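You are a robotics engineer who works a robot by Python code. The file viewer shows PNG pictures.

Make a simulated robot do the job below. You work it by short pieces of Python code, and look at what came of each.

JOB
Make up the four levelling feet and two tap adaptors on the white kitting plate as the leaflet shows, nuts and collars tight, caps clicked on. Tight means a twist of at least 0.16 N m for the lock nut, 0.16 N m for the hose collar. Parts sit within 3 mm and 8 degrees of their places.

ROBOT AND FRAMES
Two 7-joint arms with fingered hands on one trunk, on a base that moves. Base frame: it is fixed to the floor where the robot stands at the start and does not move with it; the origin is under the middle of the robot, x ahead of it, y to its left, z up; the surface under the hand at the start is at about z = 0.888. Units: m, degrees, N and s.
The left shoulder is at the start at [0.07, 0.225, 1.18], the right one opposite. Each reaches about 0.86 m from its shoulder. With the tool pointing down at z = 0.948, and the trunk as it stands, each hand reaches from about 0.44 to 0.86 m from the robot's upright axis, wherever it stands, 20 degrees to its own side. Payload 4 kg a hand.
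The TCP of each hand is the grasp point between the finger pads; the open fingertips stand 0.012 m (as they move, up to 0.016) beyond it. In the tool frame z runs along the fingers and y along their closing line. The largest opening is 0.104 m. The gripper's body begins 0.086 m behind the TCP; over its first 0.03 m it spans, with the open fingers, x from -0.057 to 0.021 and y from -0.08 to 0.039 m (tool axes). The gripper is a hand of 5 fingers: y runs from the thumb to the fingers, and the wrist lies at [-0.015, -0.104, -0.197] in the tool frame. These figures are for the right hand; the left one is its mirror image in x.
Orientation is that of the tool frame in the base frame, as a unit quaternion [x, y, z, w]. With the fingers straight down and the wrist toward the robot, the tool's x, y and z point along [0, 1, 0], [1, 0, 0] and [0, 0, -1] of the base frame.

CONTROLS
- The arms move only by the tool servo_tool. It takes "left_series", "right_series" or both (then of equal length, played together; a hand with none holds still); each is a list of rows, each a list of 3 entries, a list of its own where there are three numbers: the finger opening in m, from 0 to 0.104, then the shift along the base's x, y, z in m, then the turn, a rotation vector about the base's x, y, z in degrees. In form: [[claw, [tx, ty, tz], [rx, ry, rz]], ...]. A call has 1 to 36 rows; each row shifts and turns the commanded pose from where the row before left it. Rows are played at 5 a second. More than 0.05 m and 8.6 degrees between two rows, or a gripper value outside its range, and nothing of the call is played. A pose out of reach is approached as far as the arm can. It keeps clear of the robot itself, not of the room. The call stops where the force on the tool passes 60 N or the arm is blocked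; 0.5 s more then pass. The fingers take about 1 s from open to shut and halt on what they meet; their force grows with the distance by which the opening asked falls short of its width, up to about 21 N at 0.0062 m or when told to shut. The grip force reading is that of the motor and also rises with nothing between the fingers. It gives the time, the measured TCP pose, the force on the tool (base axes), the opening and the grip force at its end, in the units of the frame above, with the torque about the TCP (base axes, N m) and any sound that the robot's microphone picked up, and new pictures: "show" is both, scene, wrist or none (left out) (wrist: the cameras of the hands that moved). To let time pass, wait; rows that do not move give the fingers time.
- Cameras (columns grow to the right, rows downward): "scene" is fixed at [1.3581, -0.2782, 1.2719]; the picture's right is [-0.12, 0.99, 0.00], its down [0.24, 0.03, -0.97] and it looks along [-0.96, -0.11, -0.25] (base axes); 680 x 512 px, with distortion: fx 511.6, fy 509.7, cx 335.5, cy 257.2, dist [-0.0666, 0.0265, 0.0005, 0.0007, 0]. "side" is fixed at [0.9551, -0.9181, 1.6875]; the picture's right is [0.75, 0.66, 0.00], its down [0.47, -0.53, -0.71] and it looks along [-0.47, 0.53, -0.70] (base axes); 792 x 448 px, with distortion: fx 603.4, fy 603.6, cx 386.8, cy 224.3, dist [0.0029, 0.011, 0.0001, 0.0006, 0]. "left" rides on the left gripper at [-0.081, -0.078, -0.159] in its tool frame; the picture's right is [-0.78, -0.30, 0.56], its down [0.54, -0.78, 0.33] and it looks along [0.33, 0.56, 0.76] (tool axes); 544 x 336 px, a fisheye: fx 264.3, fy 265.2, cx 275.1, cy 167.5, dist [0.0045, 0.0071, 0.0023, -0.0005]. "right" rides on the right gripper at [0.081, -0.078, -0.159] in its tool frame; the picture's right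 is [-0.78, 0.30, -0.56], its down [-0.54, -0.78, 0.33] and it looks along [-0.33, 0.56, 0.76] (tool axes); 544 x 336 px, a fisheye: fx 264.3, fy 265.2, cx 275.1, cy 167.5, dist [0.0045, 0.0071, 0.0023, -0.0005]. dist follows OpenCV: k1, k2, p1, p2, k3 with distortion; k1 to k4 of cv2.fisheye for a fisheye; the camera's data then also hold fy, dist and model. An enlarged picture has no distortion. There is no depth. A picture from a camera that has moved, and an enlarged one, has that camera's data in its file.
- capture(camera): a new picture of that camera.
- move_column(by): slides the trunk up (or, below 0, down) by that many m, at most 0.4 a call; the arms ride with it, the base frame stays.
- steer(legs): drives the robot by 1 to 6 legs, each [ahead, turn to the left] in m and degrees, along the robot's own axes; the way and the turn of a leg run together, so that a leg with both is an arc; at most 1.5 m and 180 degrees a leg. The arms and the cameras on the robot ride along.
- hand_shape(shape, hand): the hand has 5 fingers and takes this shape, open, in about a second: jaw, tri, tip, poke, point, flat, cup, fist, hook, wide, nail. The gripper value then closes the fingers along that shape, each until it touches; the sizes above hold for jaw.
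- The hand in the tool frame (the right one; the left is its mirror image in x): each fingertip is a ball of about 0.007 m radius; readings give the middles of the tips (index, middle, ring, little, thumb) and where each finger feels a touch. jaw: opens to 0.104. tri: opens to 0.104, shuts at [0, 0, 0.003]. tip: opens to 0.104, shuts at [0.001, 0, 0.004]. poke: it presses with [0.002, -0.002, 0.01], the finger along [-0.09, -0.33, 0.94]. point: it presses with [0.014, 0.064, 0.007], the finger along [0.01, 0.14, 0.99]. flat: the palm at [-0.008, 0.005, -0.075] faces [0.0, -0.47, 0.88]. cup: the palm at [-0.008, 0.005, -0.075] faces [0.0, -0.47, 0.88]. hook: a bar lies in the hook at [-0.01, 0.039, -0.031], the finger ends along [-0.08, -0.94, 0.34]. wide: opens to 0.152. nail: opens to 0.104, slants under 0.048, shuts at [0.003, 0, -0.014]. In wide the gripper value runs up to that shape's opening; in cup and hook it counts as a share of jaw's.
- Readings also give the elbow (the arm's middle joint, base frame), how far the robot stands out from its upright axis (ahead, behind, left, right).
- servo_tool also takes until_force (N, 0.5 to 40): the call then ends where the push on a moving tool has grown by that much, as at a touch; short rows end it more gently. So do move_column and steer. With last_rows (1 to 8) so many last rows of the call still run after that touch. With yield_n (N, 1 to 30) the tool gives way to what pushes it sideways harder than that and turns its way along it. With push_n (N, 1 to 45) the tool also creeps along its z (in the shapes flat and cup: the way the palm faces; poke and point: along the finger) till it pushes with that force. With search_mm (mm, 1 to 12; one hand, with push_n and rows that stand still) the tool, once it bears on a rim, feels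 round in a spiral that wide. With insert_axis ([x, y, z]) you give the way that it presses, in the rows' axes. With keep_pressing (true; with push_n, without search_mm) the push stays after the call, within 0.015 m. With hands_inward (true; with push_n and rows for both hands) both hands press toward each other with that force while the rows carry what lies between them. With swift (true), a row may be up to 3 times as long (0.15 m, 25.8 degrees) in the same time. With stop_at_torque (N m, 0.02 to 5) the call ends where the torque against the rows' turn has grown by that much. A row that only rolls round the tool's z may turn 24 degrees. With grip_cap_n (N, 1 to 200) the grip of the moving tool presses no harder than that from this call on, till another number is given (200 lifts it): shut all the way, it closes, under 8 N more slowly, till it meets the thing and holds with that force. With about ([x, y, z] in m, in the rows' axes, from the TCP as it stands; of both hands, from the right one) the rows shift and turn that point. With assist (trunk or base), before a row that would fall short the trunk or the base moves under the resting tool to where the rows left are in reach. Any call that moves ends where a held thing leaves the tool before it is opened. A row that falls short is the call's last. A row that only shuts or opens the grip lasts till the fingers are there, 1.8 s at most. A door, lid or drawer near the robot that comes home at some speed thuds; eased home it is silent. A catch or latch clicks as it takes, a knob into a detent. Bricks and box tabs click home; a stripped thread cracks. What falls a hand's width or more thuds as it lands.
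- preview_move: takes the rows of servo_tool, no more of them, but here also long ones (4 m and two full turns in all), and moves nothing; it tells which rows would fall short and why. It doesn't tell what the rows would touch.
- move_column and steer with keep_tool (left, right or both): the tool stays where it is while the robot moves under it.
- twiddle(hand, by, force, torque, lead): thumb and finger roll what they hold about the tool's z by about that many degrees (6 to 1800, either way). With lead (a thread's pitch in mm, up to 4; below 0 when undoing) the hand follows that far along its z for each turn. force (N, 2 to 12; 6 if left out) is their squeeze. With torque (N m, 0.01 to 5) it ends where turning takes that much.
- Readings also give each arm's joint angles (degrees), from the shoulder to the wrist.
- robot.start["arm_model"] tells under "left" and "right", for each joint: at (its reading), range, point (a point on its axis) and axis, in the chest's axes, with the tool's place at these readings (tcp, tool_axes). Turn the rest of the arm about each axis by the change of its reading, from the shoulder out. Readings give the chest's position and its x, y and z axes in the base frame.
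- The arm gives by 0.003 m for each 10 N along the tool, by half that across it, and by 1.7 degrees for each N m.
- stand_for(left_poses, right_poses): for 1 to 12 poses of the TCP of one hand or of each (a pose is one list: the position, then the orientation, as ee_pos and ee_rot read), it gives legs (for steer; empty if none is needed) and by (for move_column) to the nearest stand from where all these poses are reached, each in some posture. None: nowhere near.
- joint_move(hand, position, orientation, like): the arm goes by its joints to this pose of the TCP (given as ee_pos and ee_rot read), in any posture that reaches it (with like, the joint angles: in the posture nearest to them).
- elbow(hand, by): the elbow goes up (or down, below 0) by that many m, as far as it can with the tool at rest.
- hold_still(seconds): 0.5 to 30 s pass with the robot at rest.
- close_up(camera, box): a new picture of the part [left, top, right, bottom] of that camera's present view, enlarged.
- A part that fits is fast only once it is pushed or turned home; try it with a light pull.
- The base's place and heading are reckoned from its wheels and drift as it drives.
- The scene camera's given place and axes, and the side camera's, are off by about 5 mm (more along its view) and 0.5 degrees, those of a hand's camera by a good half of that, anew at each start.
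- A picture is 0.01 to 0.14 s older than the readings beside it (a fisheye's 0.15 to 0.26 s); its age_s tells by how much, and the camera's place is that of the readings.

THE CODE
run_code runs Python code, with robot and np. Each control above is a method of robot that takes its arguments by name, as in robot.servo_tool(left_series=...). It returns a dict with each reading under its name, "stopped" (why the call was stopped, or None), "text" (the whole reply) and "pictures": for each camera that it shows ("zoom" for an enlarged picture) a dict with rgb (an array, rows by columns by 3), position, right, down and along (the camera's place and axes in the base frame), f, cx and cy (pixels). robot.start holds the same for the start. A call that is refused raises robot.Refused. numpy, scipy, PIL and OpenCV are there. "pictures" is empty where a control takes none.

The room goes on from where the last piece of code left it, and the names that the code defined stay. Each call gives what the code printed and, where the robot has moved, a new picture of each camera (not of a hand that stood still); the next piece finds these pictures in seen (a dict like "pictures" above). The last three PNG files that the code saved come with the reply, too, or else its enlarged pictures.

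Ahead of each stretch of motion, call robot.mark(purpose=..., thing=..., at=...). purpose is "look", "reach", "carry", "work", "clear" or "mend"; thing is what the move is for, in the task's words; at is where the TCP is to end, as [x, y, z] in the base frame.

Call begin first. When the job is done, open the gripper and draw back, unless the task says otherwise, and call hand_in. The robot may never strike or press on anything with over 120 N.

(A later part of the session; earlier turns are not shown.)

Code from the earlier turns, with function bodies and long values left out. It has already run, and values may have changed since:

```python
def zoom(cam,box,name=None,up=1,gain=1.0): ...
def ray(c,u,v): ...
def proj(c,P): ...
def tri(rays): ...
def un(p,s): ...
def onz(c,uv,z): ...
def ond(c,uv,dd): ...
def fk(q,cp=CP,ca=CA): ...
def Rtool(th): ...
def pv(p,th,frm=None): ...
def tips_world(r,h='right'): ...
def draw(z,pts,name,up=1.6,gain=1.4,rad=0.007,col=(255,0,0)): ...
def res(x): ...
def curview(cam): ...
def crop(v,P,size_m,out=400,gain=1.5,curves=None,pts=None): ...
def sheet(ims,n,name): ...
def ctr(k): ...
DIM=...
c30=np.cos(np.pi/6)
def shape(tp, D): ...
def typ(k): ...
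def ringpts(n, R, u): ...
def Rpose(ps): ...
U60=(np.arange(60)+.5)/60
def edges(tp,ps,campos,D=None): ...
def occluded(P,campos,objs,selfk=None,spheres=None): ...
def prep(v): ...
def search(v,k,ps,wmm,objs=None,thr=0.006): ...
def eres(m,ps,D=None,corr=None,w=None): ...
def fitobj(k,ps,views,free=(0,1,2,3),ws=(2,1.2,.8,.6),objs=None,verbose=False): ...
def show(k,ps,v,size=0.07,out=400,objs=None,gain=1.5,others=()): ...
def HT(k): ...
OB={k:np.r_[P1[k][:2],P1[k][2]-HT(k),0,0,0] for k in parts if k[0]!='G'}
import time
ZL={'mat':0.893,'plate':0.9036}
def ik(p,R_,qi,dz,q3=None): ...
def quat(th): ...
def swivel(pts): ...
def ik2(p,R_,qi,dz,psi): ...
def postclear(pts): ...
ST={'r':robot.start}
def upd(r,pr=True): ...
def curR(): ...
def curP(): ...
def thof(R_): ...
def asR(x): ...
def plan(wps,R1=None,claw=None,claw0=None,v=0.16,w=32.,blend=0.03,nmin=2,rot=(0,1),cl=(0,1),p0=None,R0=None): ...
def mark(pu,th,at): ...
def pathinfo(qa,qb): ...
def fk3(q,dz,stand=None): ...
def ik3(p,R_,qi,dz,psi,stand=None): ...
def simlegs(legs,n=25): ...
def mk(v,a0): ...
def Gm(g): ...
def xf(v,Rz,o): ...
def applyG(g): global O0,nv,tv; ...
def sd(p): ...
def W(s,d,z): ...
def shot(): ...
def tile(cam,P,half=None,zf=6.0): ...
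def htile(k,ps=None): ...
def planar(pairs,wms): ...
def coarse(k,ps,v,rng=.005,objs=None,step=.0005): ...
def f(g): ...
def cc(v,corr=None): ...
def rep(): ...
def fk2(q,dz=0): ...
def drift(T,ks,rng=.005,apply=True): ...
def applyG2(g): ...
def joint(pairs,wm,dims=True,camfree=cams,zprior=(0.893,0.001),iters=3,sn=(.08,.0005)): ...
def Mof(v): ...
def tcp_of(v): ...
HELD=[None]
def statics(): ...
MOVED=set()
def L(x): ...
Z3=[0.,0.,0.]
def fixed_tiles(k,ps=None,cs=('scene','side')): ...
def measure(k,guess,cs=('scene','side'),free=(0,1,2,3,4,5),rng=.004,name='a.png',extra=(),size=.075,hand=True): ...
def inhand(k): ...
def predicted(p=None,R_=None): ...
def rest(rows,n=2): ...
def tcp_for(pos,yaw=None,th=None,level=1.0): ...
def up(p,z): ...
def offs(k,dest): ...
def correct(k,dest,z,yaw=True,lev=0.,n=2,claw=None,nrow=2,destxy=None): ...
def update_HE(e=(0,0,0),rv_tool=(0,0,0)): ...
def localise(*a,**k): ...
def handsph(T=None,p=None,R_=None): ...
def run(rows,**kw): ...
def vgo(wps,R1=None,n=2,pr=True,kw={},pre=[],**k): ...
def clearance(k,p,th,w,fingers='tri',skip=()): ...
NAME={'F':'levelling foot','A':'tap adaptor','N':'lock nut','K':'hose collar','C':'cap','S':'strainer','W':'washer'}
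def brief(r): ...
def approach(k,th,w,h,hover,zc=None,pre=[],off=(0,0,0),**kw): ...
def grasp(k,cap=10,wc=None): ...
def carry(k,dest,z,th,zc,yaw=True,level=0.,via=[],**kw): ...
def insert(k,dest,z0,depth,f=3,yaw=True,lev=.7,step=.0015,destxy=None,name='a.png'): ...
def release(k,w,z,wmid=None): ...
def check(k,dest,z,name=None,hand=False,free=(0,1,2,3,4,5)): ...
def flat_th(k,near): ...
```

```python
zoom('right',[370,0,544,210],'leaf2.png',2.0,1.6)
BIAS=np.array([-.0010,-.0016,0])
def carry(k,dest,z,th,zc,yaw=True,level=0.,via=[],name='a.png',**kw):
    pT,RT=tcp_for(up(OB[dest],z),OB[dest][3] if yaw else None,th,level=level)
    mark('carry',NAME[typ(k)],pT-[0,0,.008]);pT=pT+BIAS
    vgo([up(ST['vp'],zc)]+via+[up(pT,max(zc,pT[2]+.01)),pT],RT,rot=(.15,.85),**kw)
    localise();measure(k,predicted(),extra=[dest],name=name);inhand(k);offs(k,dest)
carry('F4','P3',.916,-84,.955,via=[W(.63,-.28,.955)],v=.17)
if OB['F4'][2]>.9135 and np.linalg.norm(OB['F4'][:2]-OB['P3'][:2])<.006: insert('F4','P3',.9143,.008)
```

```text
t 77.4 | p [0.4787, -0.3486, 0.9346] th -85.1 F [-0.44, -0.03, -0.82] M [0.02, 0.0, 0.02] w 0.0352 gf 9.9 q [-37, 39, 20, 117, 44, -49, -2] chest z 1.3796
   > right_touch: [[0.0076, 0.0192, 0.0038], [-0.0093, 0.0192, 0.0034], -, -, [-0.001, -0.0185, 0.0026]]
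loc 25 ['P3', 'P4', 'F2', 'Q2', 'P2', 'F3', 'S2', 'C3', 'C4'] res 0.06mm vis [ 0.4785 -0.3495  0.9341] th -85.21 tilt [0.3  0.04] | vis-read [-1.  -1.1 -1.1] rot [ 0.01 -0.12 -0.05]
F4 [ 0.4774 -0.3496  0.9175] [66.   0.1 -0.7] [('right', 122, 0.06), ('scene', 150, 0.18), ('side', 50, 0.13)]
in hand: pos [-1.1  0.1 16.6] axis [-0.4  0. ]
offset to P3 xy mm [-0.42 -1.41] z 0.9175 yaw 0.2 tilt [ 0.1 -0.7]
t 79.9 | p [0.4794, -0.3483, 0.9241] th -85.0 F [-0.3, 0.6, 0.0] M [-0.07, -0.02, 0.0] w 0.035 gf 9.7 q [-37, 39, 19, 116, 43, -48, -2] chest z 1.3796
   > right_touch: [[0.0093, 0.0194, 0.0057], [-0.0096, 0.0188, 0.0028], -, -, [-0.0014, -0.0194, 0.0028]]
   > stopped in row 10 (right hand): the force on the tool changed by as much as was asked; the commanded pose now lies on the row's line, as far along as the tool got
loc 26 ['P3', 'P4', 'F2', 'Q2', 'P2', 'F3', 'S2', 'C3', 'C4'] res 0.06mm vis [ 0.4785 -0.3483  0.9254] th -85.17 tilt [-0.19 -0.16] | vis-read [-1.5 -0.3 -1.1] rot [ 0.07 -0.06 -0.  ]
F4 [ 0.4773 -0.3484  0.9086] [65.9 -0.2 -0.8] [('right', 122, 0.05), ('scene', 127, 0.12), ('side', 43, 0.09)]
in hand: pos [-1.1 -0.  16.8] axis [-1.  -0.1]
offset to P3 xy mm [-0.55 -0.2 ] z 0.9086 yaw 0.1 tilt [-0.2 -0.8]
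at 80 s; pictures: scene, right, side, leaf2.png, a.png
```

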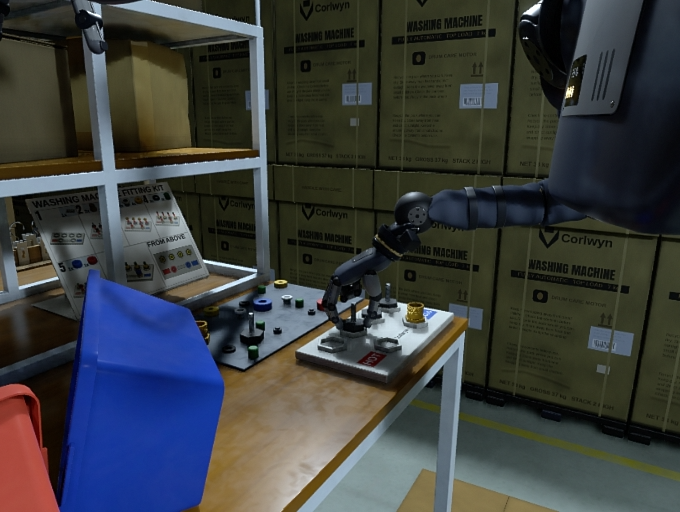

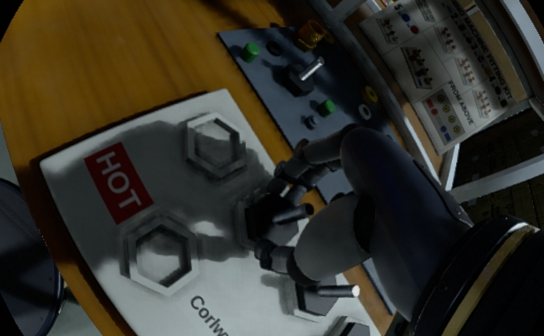

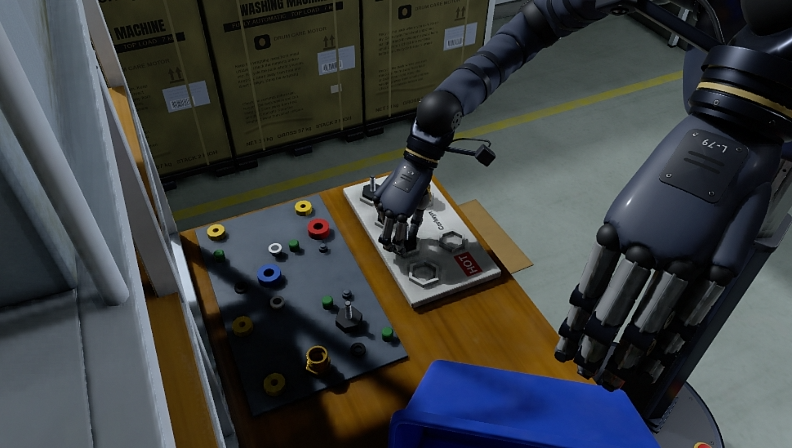

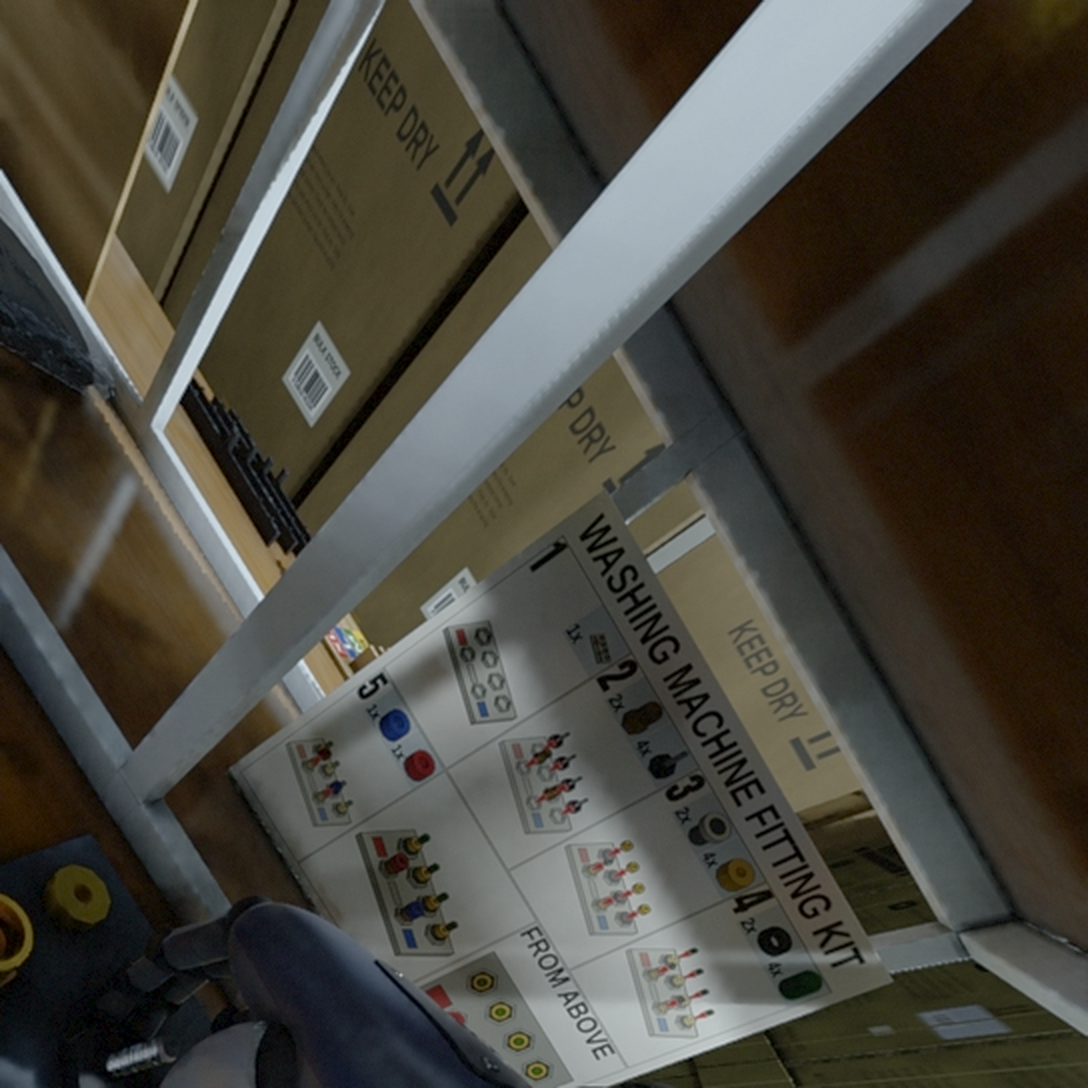

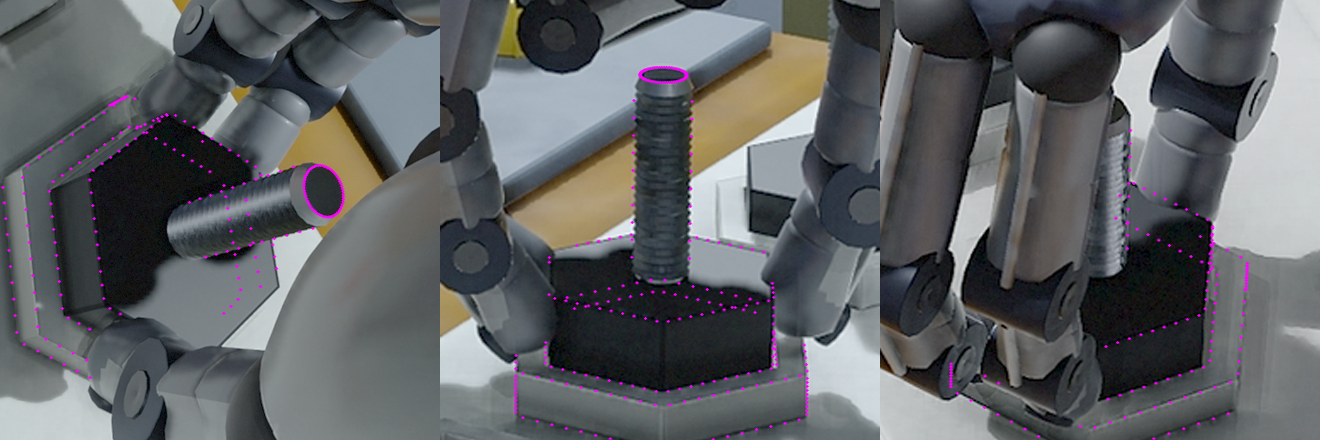

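```python
BIAS=np.array([-.0008,-.0008,0])
release('F4',.052,.982,.044)
check('F4','P3',ZL['plate'])
assert abs(OB['F4'][2]-ZL['plate'])<.001
approach('F3',flat_th('F3',-90),.052,.0175,.02,off=(0,0,0),v=.17)
grasp('F3',wc=.043)
assert ST['r']['right_grip_width']>.03 and np.abs(ST['ih'][0][:2]).max()<.003
carry('F3','P4',.916,-84,.948,v=.15)
if OB['F3'][2]>.9135 and np.linalg.norm(OB['F3'][:2]-OB['P4'][:2])<.006: insert('F3','P4',.9143,.008)
```

```text
released None []
F4 [ 0.4772 -0.3483  0.905 ] [65.4 -0.1 -0. ] [('scene', 145, 0.07), ('side', 115, 0.07)]
offset to P3 xy mm [-0.68 -0.12] z 0.9050 yaw -0.3 tilt [-0.1 -0. ]
t 84.7 | p [0.5124, -0.5277, 0.9314] th -92.5 F [-0.57, 0.18, 0.24] M [0.01, -0.01, -0.04] w 0.0517 gf 0.1 q [4, 36, -5, 95, 29, -59, 12] chest z 1.3796
loc 27 ['F3', 'W2', 'A2', 'C4', 'N4', 'B', 'S1', 'C1'] res 0.05mm vis [ 0.5112 -0.5276  0.9315] th -92.65 tilt [0.05 0.3 ] | vis-read [-1.8 -1.  -0.3] rot [ 0.07 -0.09 -0.04]
hover err [-0.4 -0.5  0.9]
t 87.4 | p [0.5133, -0.5254, 0.91] th -92.5 F [-0.15, -0.18, -0.19] M [0.01, -0.01, -0.02] w 0.0336 gf 10.6 q [4, 35, -6, 93, 28, -56, 11] chest z 1.3796
   > right_touch: [[0.0073, 0.0195, 0.0043], [-0.0097, 0.0181, 0.0036], -, -, [0.0001, -0.019, 0.0032]]
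[[0.0081, 0.0234, 0.0046], [-0.0083, 0.0239, 0.0039], [-0.0244, -0.0075, -0.06], [-0.0358, -0.0073, -0.0652], [-0.0004, -0.0245, 0.0024]]
loc 28 ['W2', 'C4', 'A2', 'N4', 'S1', 'C1'] res 0.04mm vis [ 0.5123 -0.5265  0.9103] th -92.65 tilt [ 0.17 -0.29] | vis-read [-2.  -2.1 -0.4] rot [ 0.03 -0.04 -0.03]
grasp err [ 0.7  0.6 -0.3]
F3 [ 0.5113 -0.526   0.893 ] [57.1  0.3  0. ] [('right', 122, 0.08), ('scene', 144, 0.23), ('side', 110, 0.15)]
in hand: pos [-1.  -0.5 17.3] axis [0.2 0.6]
t 89.9 | p [0.5427, -0.3808, 0.9326] th -83.8 F [0.23, -0.1, -0.69] M [-0.02, 0.0, -0.02] w 0.0332 gf 10.2 q [-27, 40, 6, 120, 31, -53, 11] chest z 1.3793
   > right_touch: [[0.0083, 0.0192, 0.0036], [-0.0091, 0.0191, 0.0036], -, -, [0.0002, -0.0201, 0.002]]
loc 29 ['P4', 'F4', 'P3', 'C4', 'R', 'A2', 'W2', 'N1'] res 0.05mm vis [ 0.5427 -0.3807  0.9331] th -83.91 tilt [-0.36 -0.19] | vis-read [-1.3 -0.7  0.3] rot [-0.01 -0.05  0.  ]
F3 [ 0.5415 -0.3803  0.9155] [66.8  0.6  0.5] [('right', 125, 0.05), ('scene', 146, 0.13), ('side', 40, 0.08)]
in hand: pos [-1.  -0.5 17.6] axis [0.1 0.8]
offset to P4 xy mm [-2.04 -2.5 ] z 0.9155 yaw 1.1 tilt [0.6 0.5]
t 91.6 | p [0.5468, -0.3771, 0.9307] th -84.8 F [0.4, -0.1, 1.5] M [-0.03, -0.02, -0.01] w 0.0319 gf 9.5 q [-28, 38, 6, 121, 30, -53, 12] chest z 1.3793
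   > right_touch: [[0.0076, 0.0202, 0.0107], [-0.0065, 0.0212, 0.0112], -, -, [0.0013, -0.016, 0.0031]]
   > stopped in row 6 (right hand): the force on the tool changed by as much as was asked; the commanded pose now lies on the row's line, as far along as the tool got
loc 30 ['P4', 'F4', 'P3', 'C4', 'A2', 'W2', 'R', 'N1'] res 0.05mm vis [ 0.5465 -0.3775  0.9314] th -84.94 tilt [ 0.19 -0.62] | vis-read [-0.5 -1.7 -1.1] rot [-0.07 -0.01 -0.03]
F3 [ 0.544  -0.3783  0.9128] [65.6  0.4 -1. ] [('right', 34, 0.13), ('scene', 74, 0.33), ('side', 30, 0.06)]
in hand: pos [-2.7  0.4 18.6] axis [-0.9  1. ]
offset to P4 xy mm [ 0.41 -0.52] z 0.9128 yaw -0.1 tilt [ 0.4 -1. ]
at 92 s; pictures: scene, right, side, a.png
```

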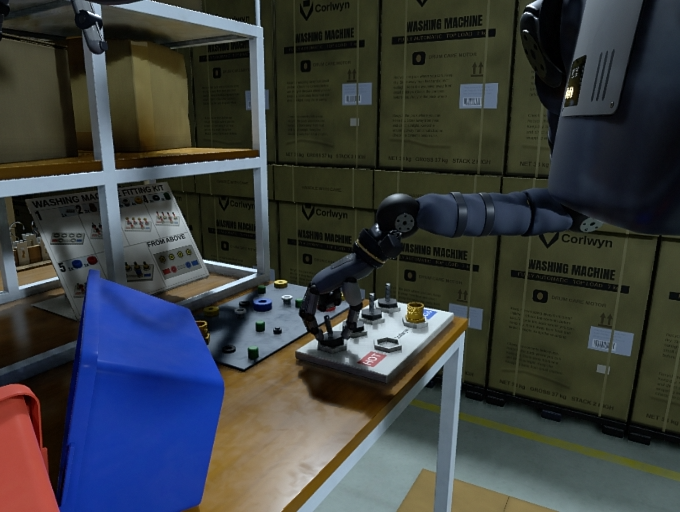

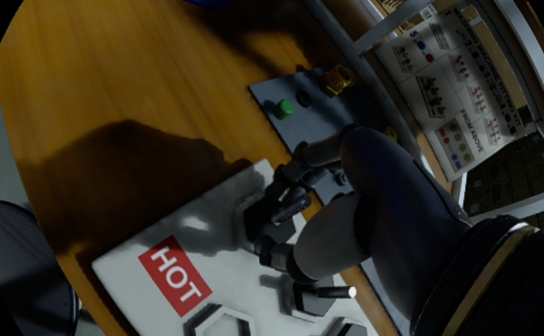

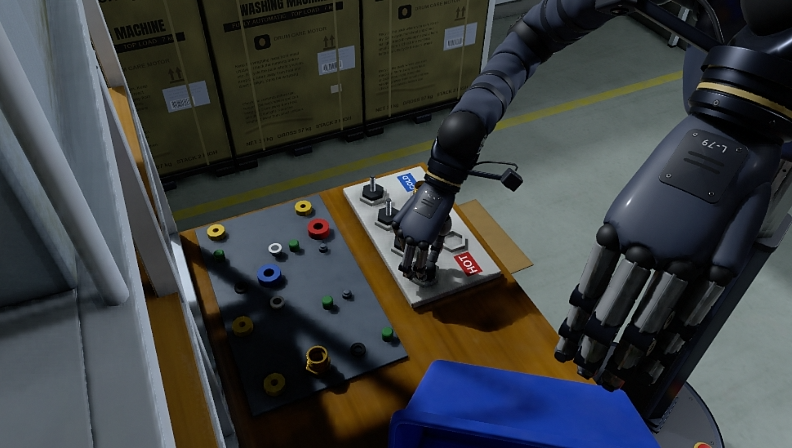

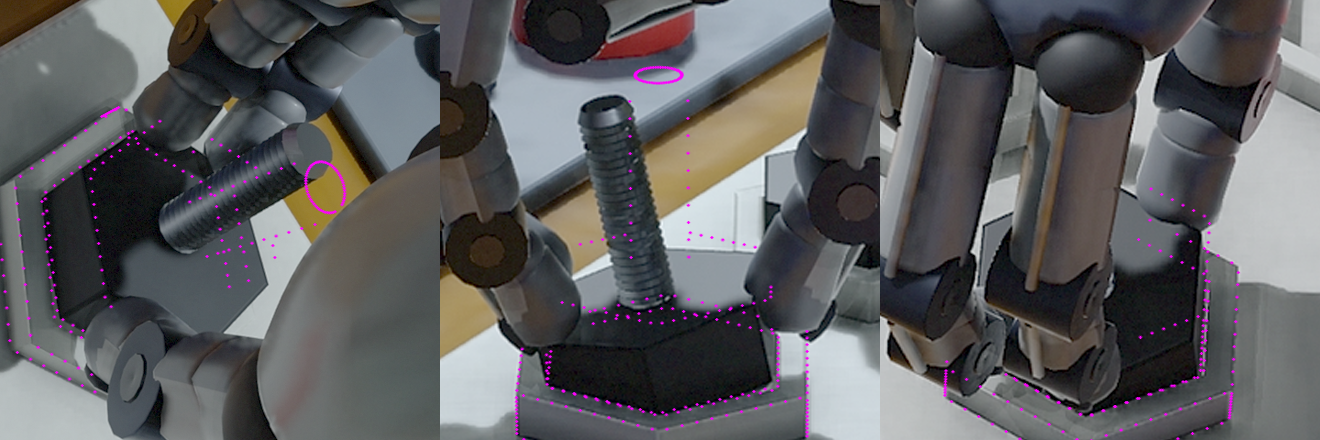

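```python
g=OB['F3'].copy();g[2]=.909;g[4]=np.radians(12);g[5]=0;g[:2]=OB['P4'][:2]+[0,.0005]
measure('F3',g,extra=['P4'],rng=.004,name=None);measure('F3',OB['F3'],extra=['P4'],rng=0);inhand('F3');offs('F3','P4');print(ST['r']['right_fingertips'])
Ro=Rpose(OB['F3'])
for a in range(6):
    v=OB['F3'][:3]+Ro@[.038/2/c30*np.cos(a*np.pi/3),.038/2/c30*np.sin(a*np.pi/3),0]-OB['P4'][:3]
    nn=[np.array([np.cos(OB['P4'][3]+np.pi/6+j*np.pi/3),np.sin(OB['P4'][3]+np.pi/6+j*np.pi/3)]) for j in range(6)]
    print((v*1e3).round(1),'overlap mm %.2f'%((max(n@v[:2] for n in nn)-.0196)*1e3))
```

```text
F3 [ 0.5433 -0.377   0.9086] [64.4 12.1  0.9] [('right', 104, 0.06), ('scene', 119, 0.12), ('side', 27, 0.11)]
F3 [ 0.5434 -0.377   0.9087] [64.3 12.2  1. ] [('right', 106, 0.08), ('scene', 119, 0.14), ('side', 28, 0.11)]
in hand: pos [-3.1 -1.1 22.7] axis [ 0.  12.7]
offset to P4 xy mm [-0.14  0.83] z 0.9087 yaw -1.4 tilt [12.2  1. ]
[[0.0081, 0.0201, 0.0032], [-0.0088, 0.0231, 0.0038], [-0.025, -0.0055, -0.0655], [-0.0374, -0.0057, -0.0713], [0.0009, -0.0222, 0.0022]]
[ 9.4 20.2  7.8] overlap mm -0.19
[-12.5  18.5   7.8] overlap mm 0.06
[-22.   -0.8   3.8] overlap mm 0.12
[ -9.7 -18.5  -0.2] overlap mm -0.94
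[ 12.2 -16.9  -0.2] overlap mm -1.54
[21.7  2.5  3.8] overlap mm -0.50
at 92 s; pictures: a.png
```

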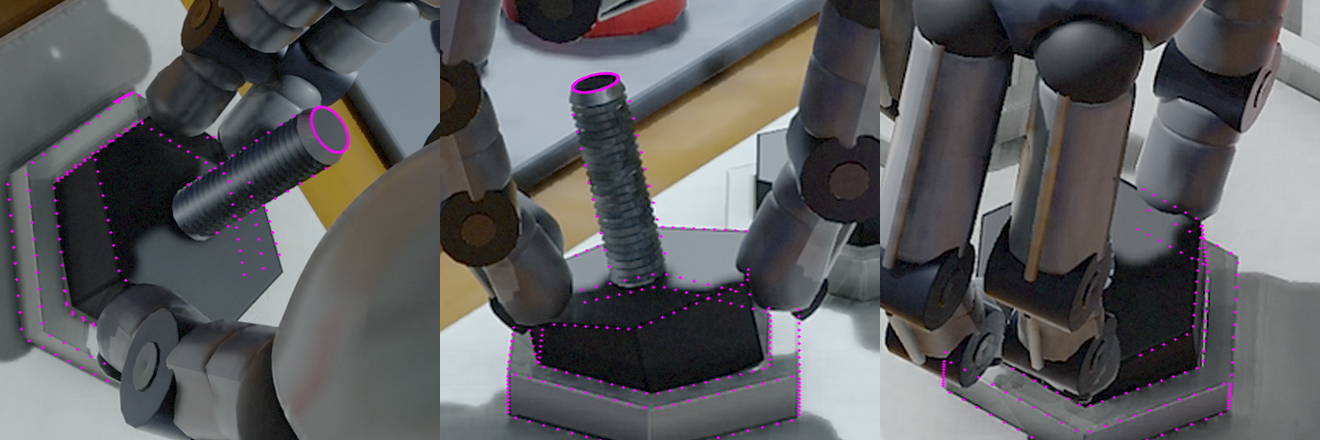

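```python
mark('mend','levelling foot',ST['vp'])
r=run([[0.,[.0007,-.0005,0],[0,0,1.2]],[0.,Z3,Z3],[.040,Z3,Z3],[.048,Z3,Z3],[.052,Z3,Z3],[.052,Z3,Z3],[.052,Z3,Z3]])
localise()
best=None
for z,tl in[(.905,0),(.9087,12)]:
    g=OB['F3'].copy();g[2]=z;g[4]=np.radians(tl);g[5]=0;ps,sc=fitobj('F3',g,[htile('F3',g)]+fixed_tiles('F3',g),free=(0,1,2,3,4,5),objs={k:OB[k] for k in OB if k!='F3'});print(sc)
    if best is None or sc>best[1]: best=(ps,sc)
measure('F3',best[0],extra=['P4'],rng=0);offs('F3','P4')
```

```text
t 94.1 | p [0.5471, -0.3776, 0.9293] th -83.9 F [0.01, 0.13, 0.59] M [0.0, -0.03, -0.01] w 0.0516 gf 0.1 q [-28, 39, 6, 120, 30, -52, 11] chest z 1.3793
loc 31 ['P4', 'F4', 'P3', 'C4', 'A2', 'R', 'W2', 'N1'] res 0.05mm vis [ 0.5471 -0.3775  0.9306] th -83.95 tilt [ 0.17 -0.61] | vis-read [-1.3 -0.4 -0.2] rot [ 0.07  0.01 -0.06]
255
92
F3 [ 0.5432 -0.3777  0.905 ] [65.1  0.1 -0. ] [('right', 126, 0.05), ('scene', 145, 0.16), ('side', 35, 0.12)]
offset to P4 xy mm [-0.39  0.09] z 0.9050 yaw -0.6 tilt [ 0.1 -0. ]
at 94 s; pictures: scene, right, side, a.png
```

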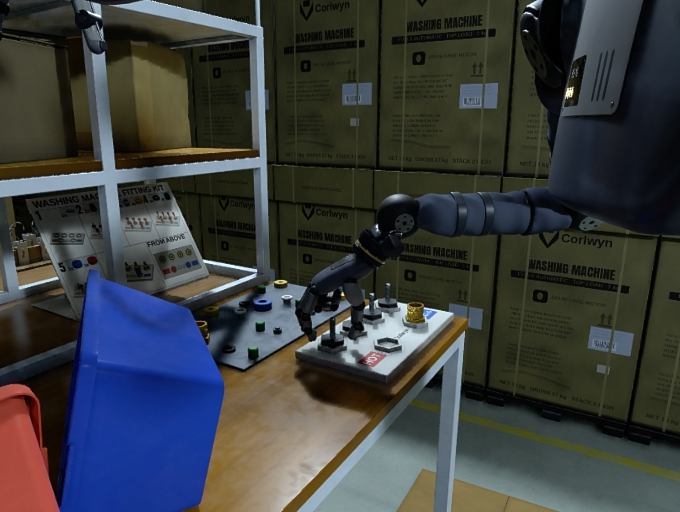

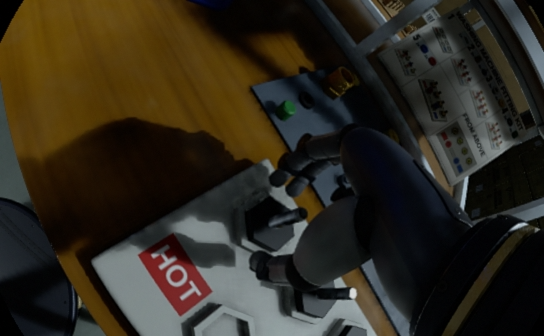

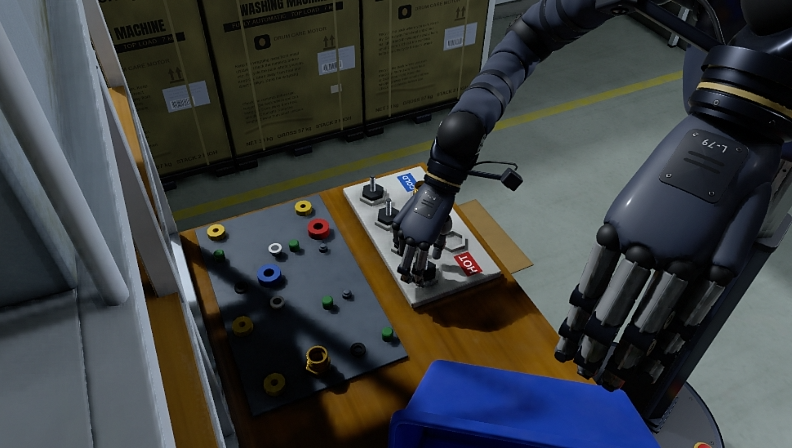

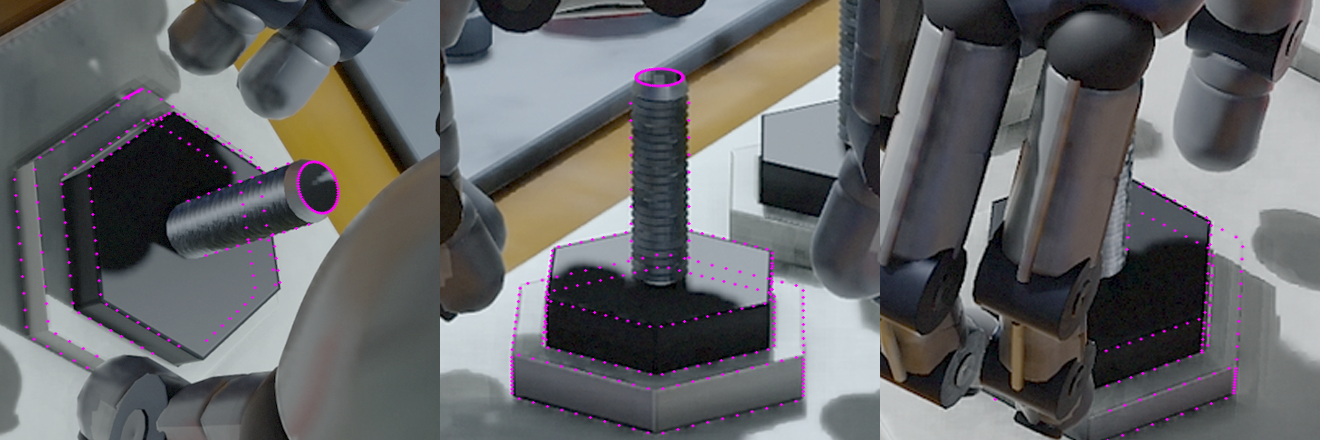

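```python
HELD[0]=None;MOVED.discard('F3');OB['F3'][4:]=0
CUM=[np.zeros(3)];CH=[]
_run2=run
def run(rows,**kw):
    r=_run2(rows,**kw);CUM[0]=CUM[0]+np.sum([x[1] for x in rows],0) if not(r['stopped'] or 'push_n' in kw) else CUM[0]+np.nan;return r
_loc2=localise
def localise(*a,**k):
    p,R_=_loc2(*a,**k)
    if np.isnan(CUM[0]).any() or not CH: CUM[0]=p.copy()
    CH.append((p.copy(),CUM[0].copy(),curP()))
    if k.get('pr',True): print('    vis-cumcmd',((p-CUM[0])*1e3).round(1),'read-cumcmd',((curP()-CUM[0])*1e3).round(1))
    return p,R_
localise()
approach('A2',-97,.046,.033,.021,zc=.984,v=.17)
grasp('A2')
assert np.abs(ST['ih'][0][:2]).max()<.003
BIAS=np.zeros(3)
carry('A2','Q2',.9165,-104,1.0,v=.18)
```

```text
loc 32 ['F3', 'P4', 'F4', 'P3', 'C4', 'R', 'A2', 'W2'] res 0.05mm vis [ 0.5471 -0.3775  0.9305] th -83.94 tilt [ 0.18 -0.62] | vis-read [-1.3 -0.4 -0.3] rot [ 0.06 -0.01 -0.05]
    vis-cumcmd [0. 0. 0.] read-cumcmd [ 0.  -0.1 -1.2]
t 97.4 | p [0.5346, -0.6176, 0.9489] th -96.5 F [-0.25, -0.3, -0.34] M [0.04, -0.03, -0.02] w 0.0463 gf 0.0 q [23, 29, -13, 80, 23, -62, 15] chest z 1.3793
loc 33 ['A2', 'W2', 'S2', 'B', 'W1', 'C2', 'N2'] res 0.07mm vis [ 0.5339 -0.6183  0.9485] th -96.62 tilt [0.14 0.34] | vis-read [-1.7 -1.  -0.5] rot [ 0.09 -0.07  0.03]
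    vis-cumcmd [-1.4 -1.6  1.5] read-cumcmd [-0.7 -0.8  1.8]
hover err [-1.4 -1.6  1.5]
t 100.0 | p [0.537, -0.6141, 0.9252] th -97.0 F [-0.04, -0.24, 0.02] M [-0.04, -0.01, -0.04] w 0.0244 gf 7.6 q [22, 28, -13, 78, 21, -59, 15] chest z 1.3793
   > right_touch: [[0.006, 0.0131, 0.0046], [-0.0062, 0.0133, 0.0041], -, -, [0.0013, -0.015, 0.0031]]
[[0.0087, 0.0176, 0.0041], [-0.0088, 0.0181, 0.0045], [-0.0252, -0.0069, -0.0593], [-0.0364, -0.008, -0.065], [0.0, -0.021, 0.003]]
loc 34 ['W2', 'S2', 'B', 'W1'] res 0.07mm vis [ 0.5366 -0.6159  0.9251] th -97.17 tilt [-0.44 -0.02] | vis-read [-0.8 -0.4 -0.4] rot [ 0.14  0.19 -0.11]
    vis-cumcmd [-0.1 -0.7  0.4] read-cumcmd [0.3 1.1 0.6]
grasp err [ 1.3  0.9 -1. ]
A2 [ 0.5358 -0.6151  0.8931] [71.7  0.1 -0.3] [('right', 170, 0.09), ('scene', 91, 0.23), ('side', 149, 0.11)]
in hand: pos [-0.7 -0.8 32. ] axis [-0.7  0.2]
t 104.3 | p [0.5335, -0.2828, 0.948] th -102.7 F [-0.1, -0.25, -1.16] M [0.01, 0.0, -0.01] w 0.0241 gf 10.3 q [-48, 27, 17, 134, 15, -54, 26] chest z 1.3793
   > right_touch: [[0.0059, 0.0129, 0.0042], [-0.0058, 0.0131, 0.003], -, -, [-0.0007, -0.015, 0.003]]
loc 35 ['Q2', 'F3', 'P4', 'A1', 'Q1', 'C4', 'S2', 'B', 'C3'] res 0.06mm vis [ 0.5331 -0.2841  0.9482] th -102.83 tilt [ 0.37 -0.21] | vis-read [ 0.4 -0.3 -0.1] rot [-0.06  0.02  0.06]
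    vis-cumcmd [-0.1  1.2  0.1] read-cumcmd [ 0.3  2.5 -0. ]
A2 [ 0.5327 -0.2837  0.9147] [65.5 -0.3 -1.9] [('right', 165, 0.1), ('scene', 182, 0.07), ('side', 118, 0.1)]
in hand: pos [-0.7 -0.4 33.4] axis [-1.5  0.2]
offset to Q2 xy mm [0.08 1.4 ] z 0.9147 yaw -0.2 tilt [-0.3 -1.9]
at 104 s; pictures: scene, right, side, a.png
```

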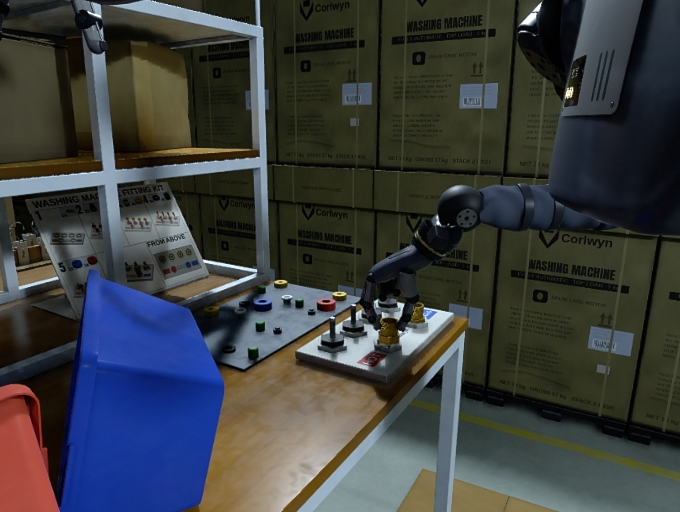

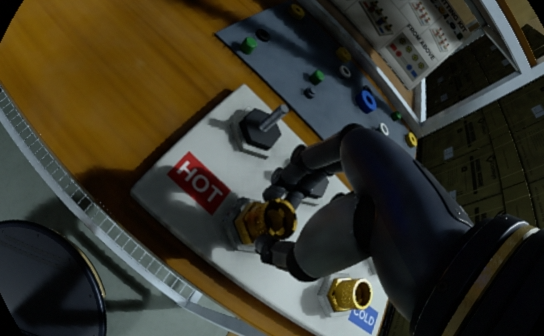

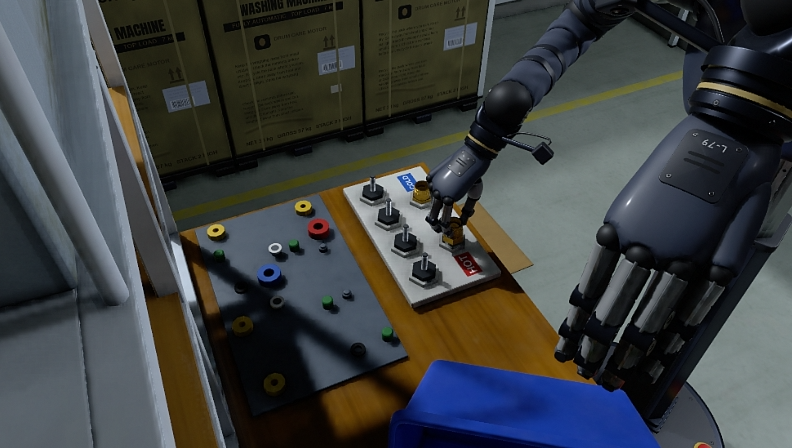

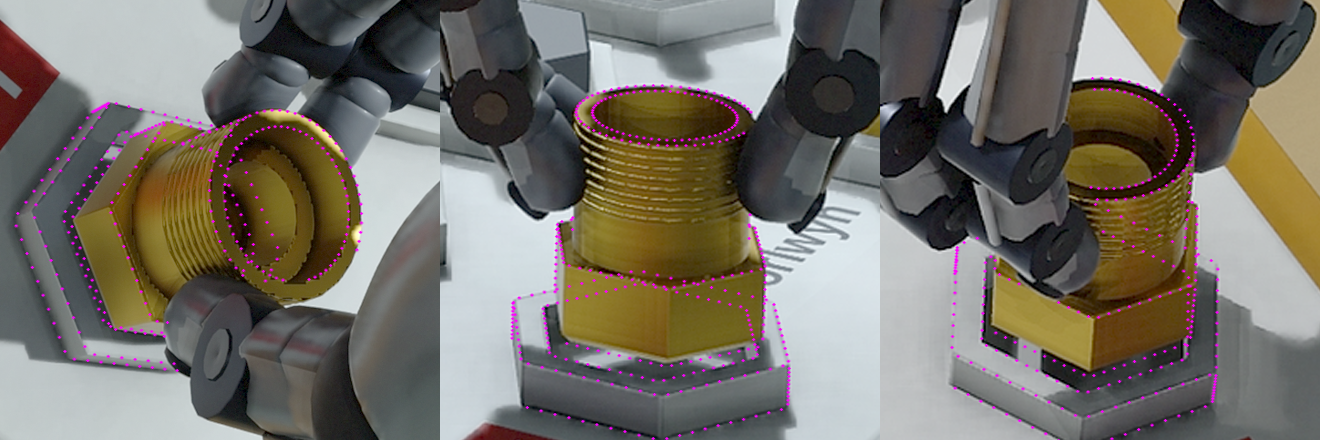

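```python
def aim(k,dest,gain): return OB[k][:2]+(OB[dest][:2]-OB[k][:2])*gain
insert('A2','Q2',.9143,.0115,destxy=aim('A2','Q2',.7),lev=.6)
```

```text
t 106.9 | p [0.5331, -0.2847, 0.9376] th -102.6 F [0.3, 0.5, 1.4] M [-0.02, 0.04, -0.02] w 0.0233 gf 10.2 q [-46, 26, 15, 133, 12, -54, 25] chest z 1.3793
   > right_touch: [[0.0063, 0.0124, 0.0043], [-0.0078, 0.011, 0.0038], -, -, [0.0016, -0.0152, 0.0034]]
loc 36 ['Q2', 'F3', 'P4', 'A1', 'Q1', 'C4', 'S2', 'B', 'C3'] res 0.05mm vis [ 0.533  -0.2859  0.9381] th -102.80 tilt [-0.89 -0.11] | vis-read [-0.8 -1.2  0.1] rot [-0.02 -0.01 -0.06]
    vis-cumcmd [-0.9  0.5  2. ] read-cumcmd [-0.7  1.7  1.5]
A2 [ 0.5321 -0.2851  0.9049] [64.5  0.2 -0.6] [('right', 141, 0.14), ('scene', 165, 0.13), ('side', 109, 0.21)]
in hand: pos [-0.5 -0.8 33.2] axis [-1.3  0.7]
offset to Q2 xy mm [-0.56  0.03] z 0.9049 yaw -1.3 tilt [ 0.2 -0.6]
at 107 s; pictures: scene, right, side, a.png
```

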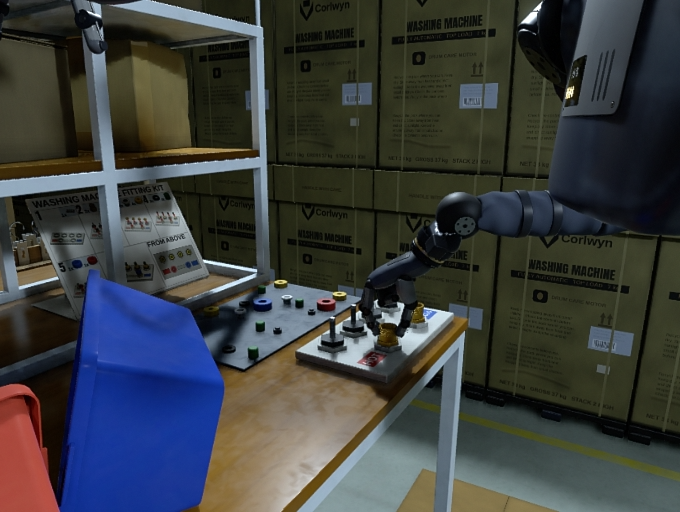

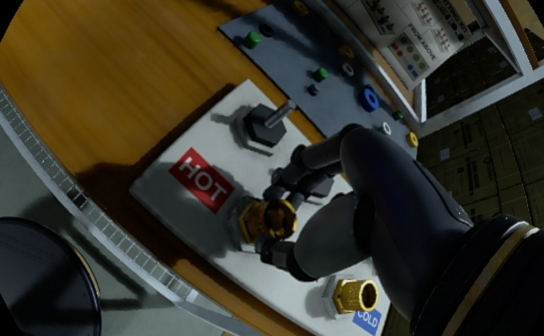

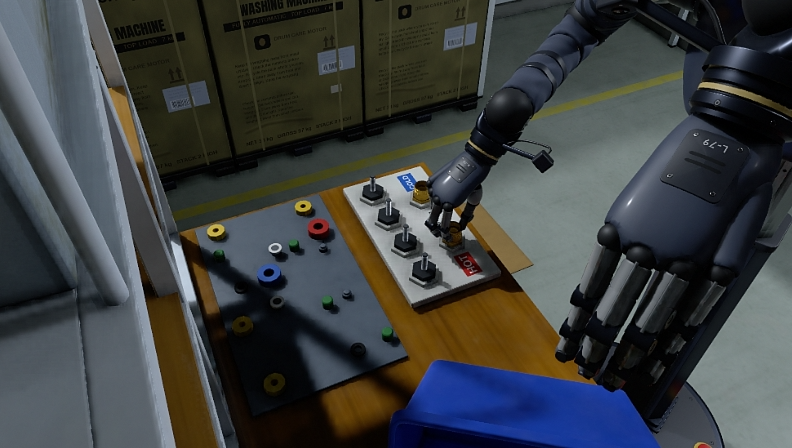

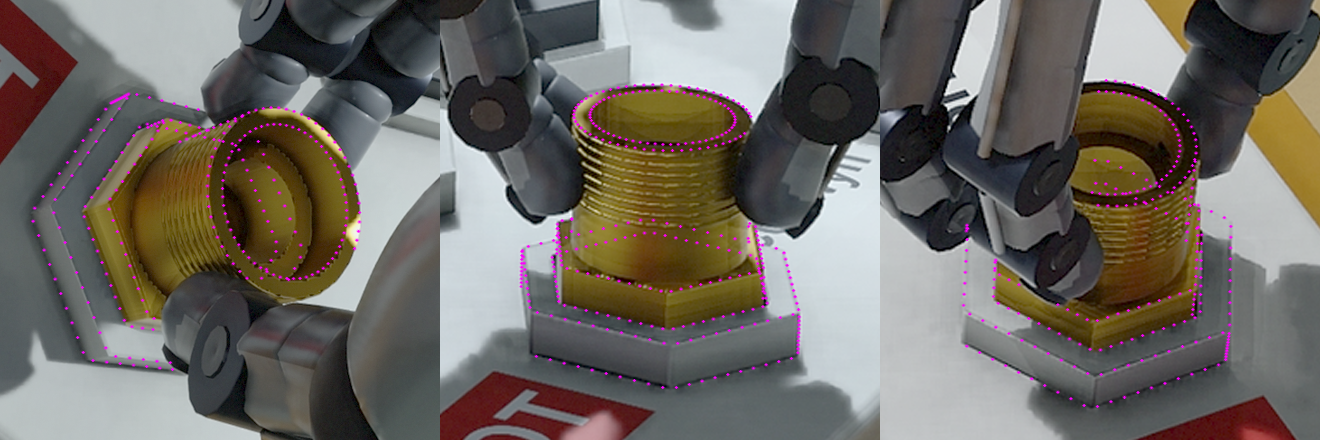

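```python
release('A2',.046,.984,.036)
time.sleep(.5)
localise();check('A2','Q2',ZL['plate'],hand=True)
v=htile('A2');ps=OB['A2'];ims=[]
for dep in(.007,.008,.009,.010):
    cs=[np.c_[ringpts(0,r_,U60)[0],np.full(60,DIM['AH']-dep)]+ps[:3] for r_ in(.01225,.0086)]
    ims.append(crop(v,ps[:3]+[0,0,.032],.045,420,1.8,curves=cs))
sheet(ims,4,'a.png')
for k in['S1','S2']:
    for th in(-84,-100,-114,-130): print(k,th,[(float(a),b) for a,b in clearance(k,OB[k][:3]+[0,0,.0175],th,.036)])
```

```text
released None []
loc 37 ['Q2', 'F3', 'P4', 'A1', 'P3', 'Q1', 'S2', 'B', 'C4'] res 0.06mm vis [ 0.5316 -0.2862  0.9762] th -102.85 tilt [-0.98 -0.08] | vis-read [-2.2 -1.  -7.6] rot [ 0.01  0.08 -0.05]
    vis-cumcmd [-2.2  0.2 -5.8] read-cumcmd [-1.8  0.3  1. ]
A2 [ 0.5323 -0.285   0.905 ] [65.2 -0.  -0.1] [('right', 182, 0.04), ('scene', 191, 0.04), ('side', 155, 0.13)]
offset to Q2 xy mm [-0.32  0.13] z 0.9050 yaw -0.5 tilt [-0.  -0.1]
S1 -84 [(1.4, 'C1'), (1.7, 'B'), (33.1, 'R')]
S1 -100 [(-5.0, 'C1'), (6.9, 'B'), (31.5, 'R')]
S1 -114 [(-8.0, 'C1'), (13.2, 'B'), (32.9, 'R')]
S1 -130 [(-5.9, 'C1'), (20.8, 'B'), (37.3, 'R')]
S2 -84 [(13.2, 'N3'), (25.7, 'B'), (49.3, 'C3')]
S2 -100 [(15.2, 'N3'), (33.2, 'B'), (42.0, 'C3')]
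S2 -114 [(13.2, 'N3'), (35.0, 'B'), (37.2, 'C3')]
S2 -130 [(14.5, 'N3'), (27.6, 'B'), (33.5, 'W1')]
at 110 s; pictures: scene, right, side, a.png
```

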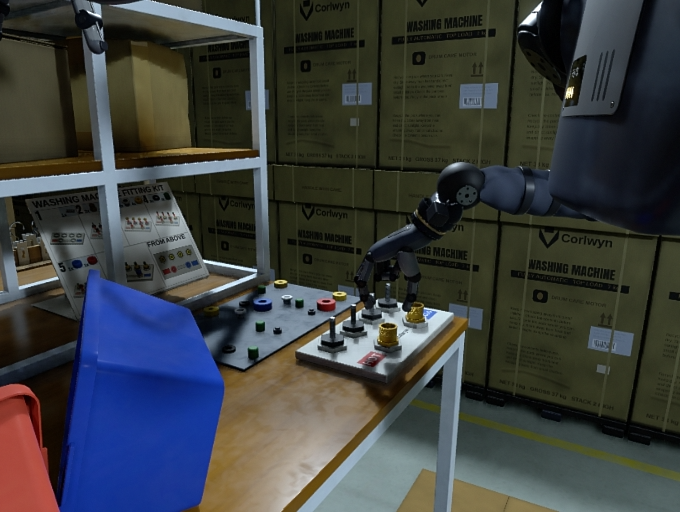

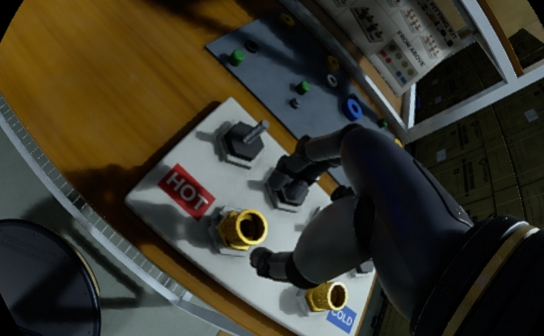

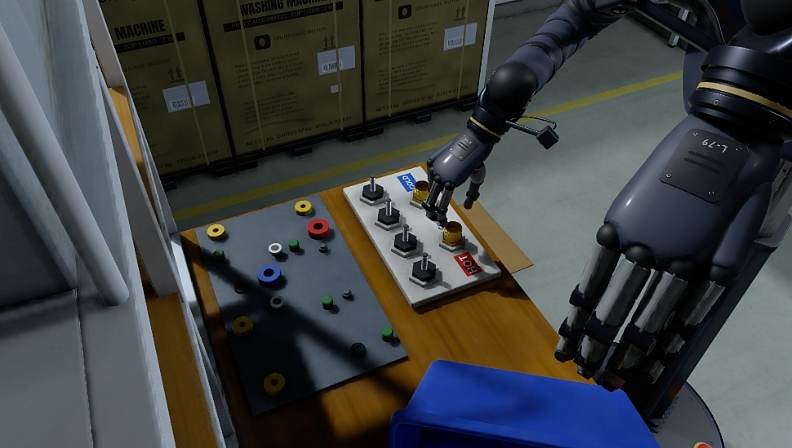

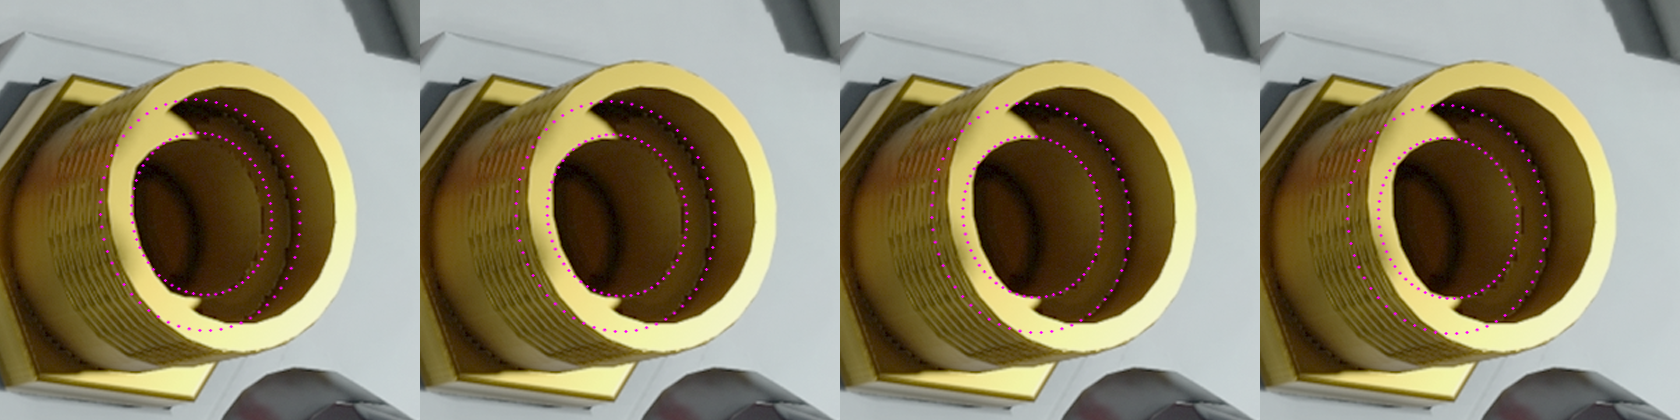

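```python
ST['vp'][2]=curP()[2];CUM[0]=CUM[0]*np.nan
approach('S2',-100,.035,.0188,.016,v=.17)
grasp('S2',cap=6,wc=.028)
```

```text
t 113.2 | p [0.4056, -0.5808, 0.9274] th -99.9 F [0.23, -0.08, 0.22] M [0.01, -0.03, 0.01] w 0.0358 gf 0.1 q [17, 40, -6, 72, 37, -53, 4] chest z 1.3797
loc 38 ['S2', 'N3', 'B', 'S1', 'C3', 'N4', 'N2', 'W2', 'C2'] res 0.05mm vis [ 0.4047 -0.5811  0.9287] th -100.05 tilt [-0.01  0.06] | vis-read [-1.3 -1.4 -1.4] rot [ 0.07 -0.    0.02]
    vis-cumcmd [0. 0. 0.] read-cumcmd [ 0.9  0.3 -1.3]
hover err [1.4 0.4 0.8]
t 115.6 | p [0.4033, -0.58, 0.9116] th -99.9 F [0.02, 0.13, -0.02] M [0.02, -0.04, 0.04] w 0.0194 gf 3.7 q [18, 38, -6, 69, 37, -50, 3] chest z 1.3797
   > right_touch: [[0.0056, 0.01, 0.0043], [-0.0051, 0.0098, 0.004], -, -, [0.0001, -0.0109, 0.0025]]
[[0.0094, 0.0155, 0.0043], [-0.008, 0.0155, 0.0041], [-0.0253, -0.007, -0.0562], [-0.0358, -0.0077, -0.0623], [-0.0002, -0.0177, 0.0034]]
loc 39 ['N3', 'B', 'S1', 'C3', 'N4', 'N2', 'W2'] res 0.07mm vis [ 0.4031 -0.5811  0.9111] th -100.02 tilt [0.12 0.04] | vis-read [-2.8 -1.7 -0.8] rot [ 0.03 -0.08  0.12]
    vis-cumcmd [-0.2  0.4 -0.8] read-cumcmd [-0.   1.5 -0.3]
grasp err [-0.2  0.4 -0.8]
S2 [ 0.4033 -0.5808  0.8932] [ 0.   0.3 -0. ] [('right', 135, 0.06), ('scene', 140, 0.09), ('side', 134, 0.09)]
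in hand: pos [ 0.1 -0.3 17.9] axis [0.1 0.2]
at 116 s; pictures: scene, right, side, a.png
```

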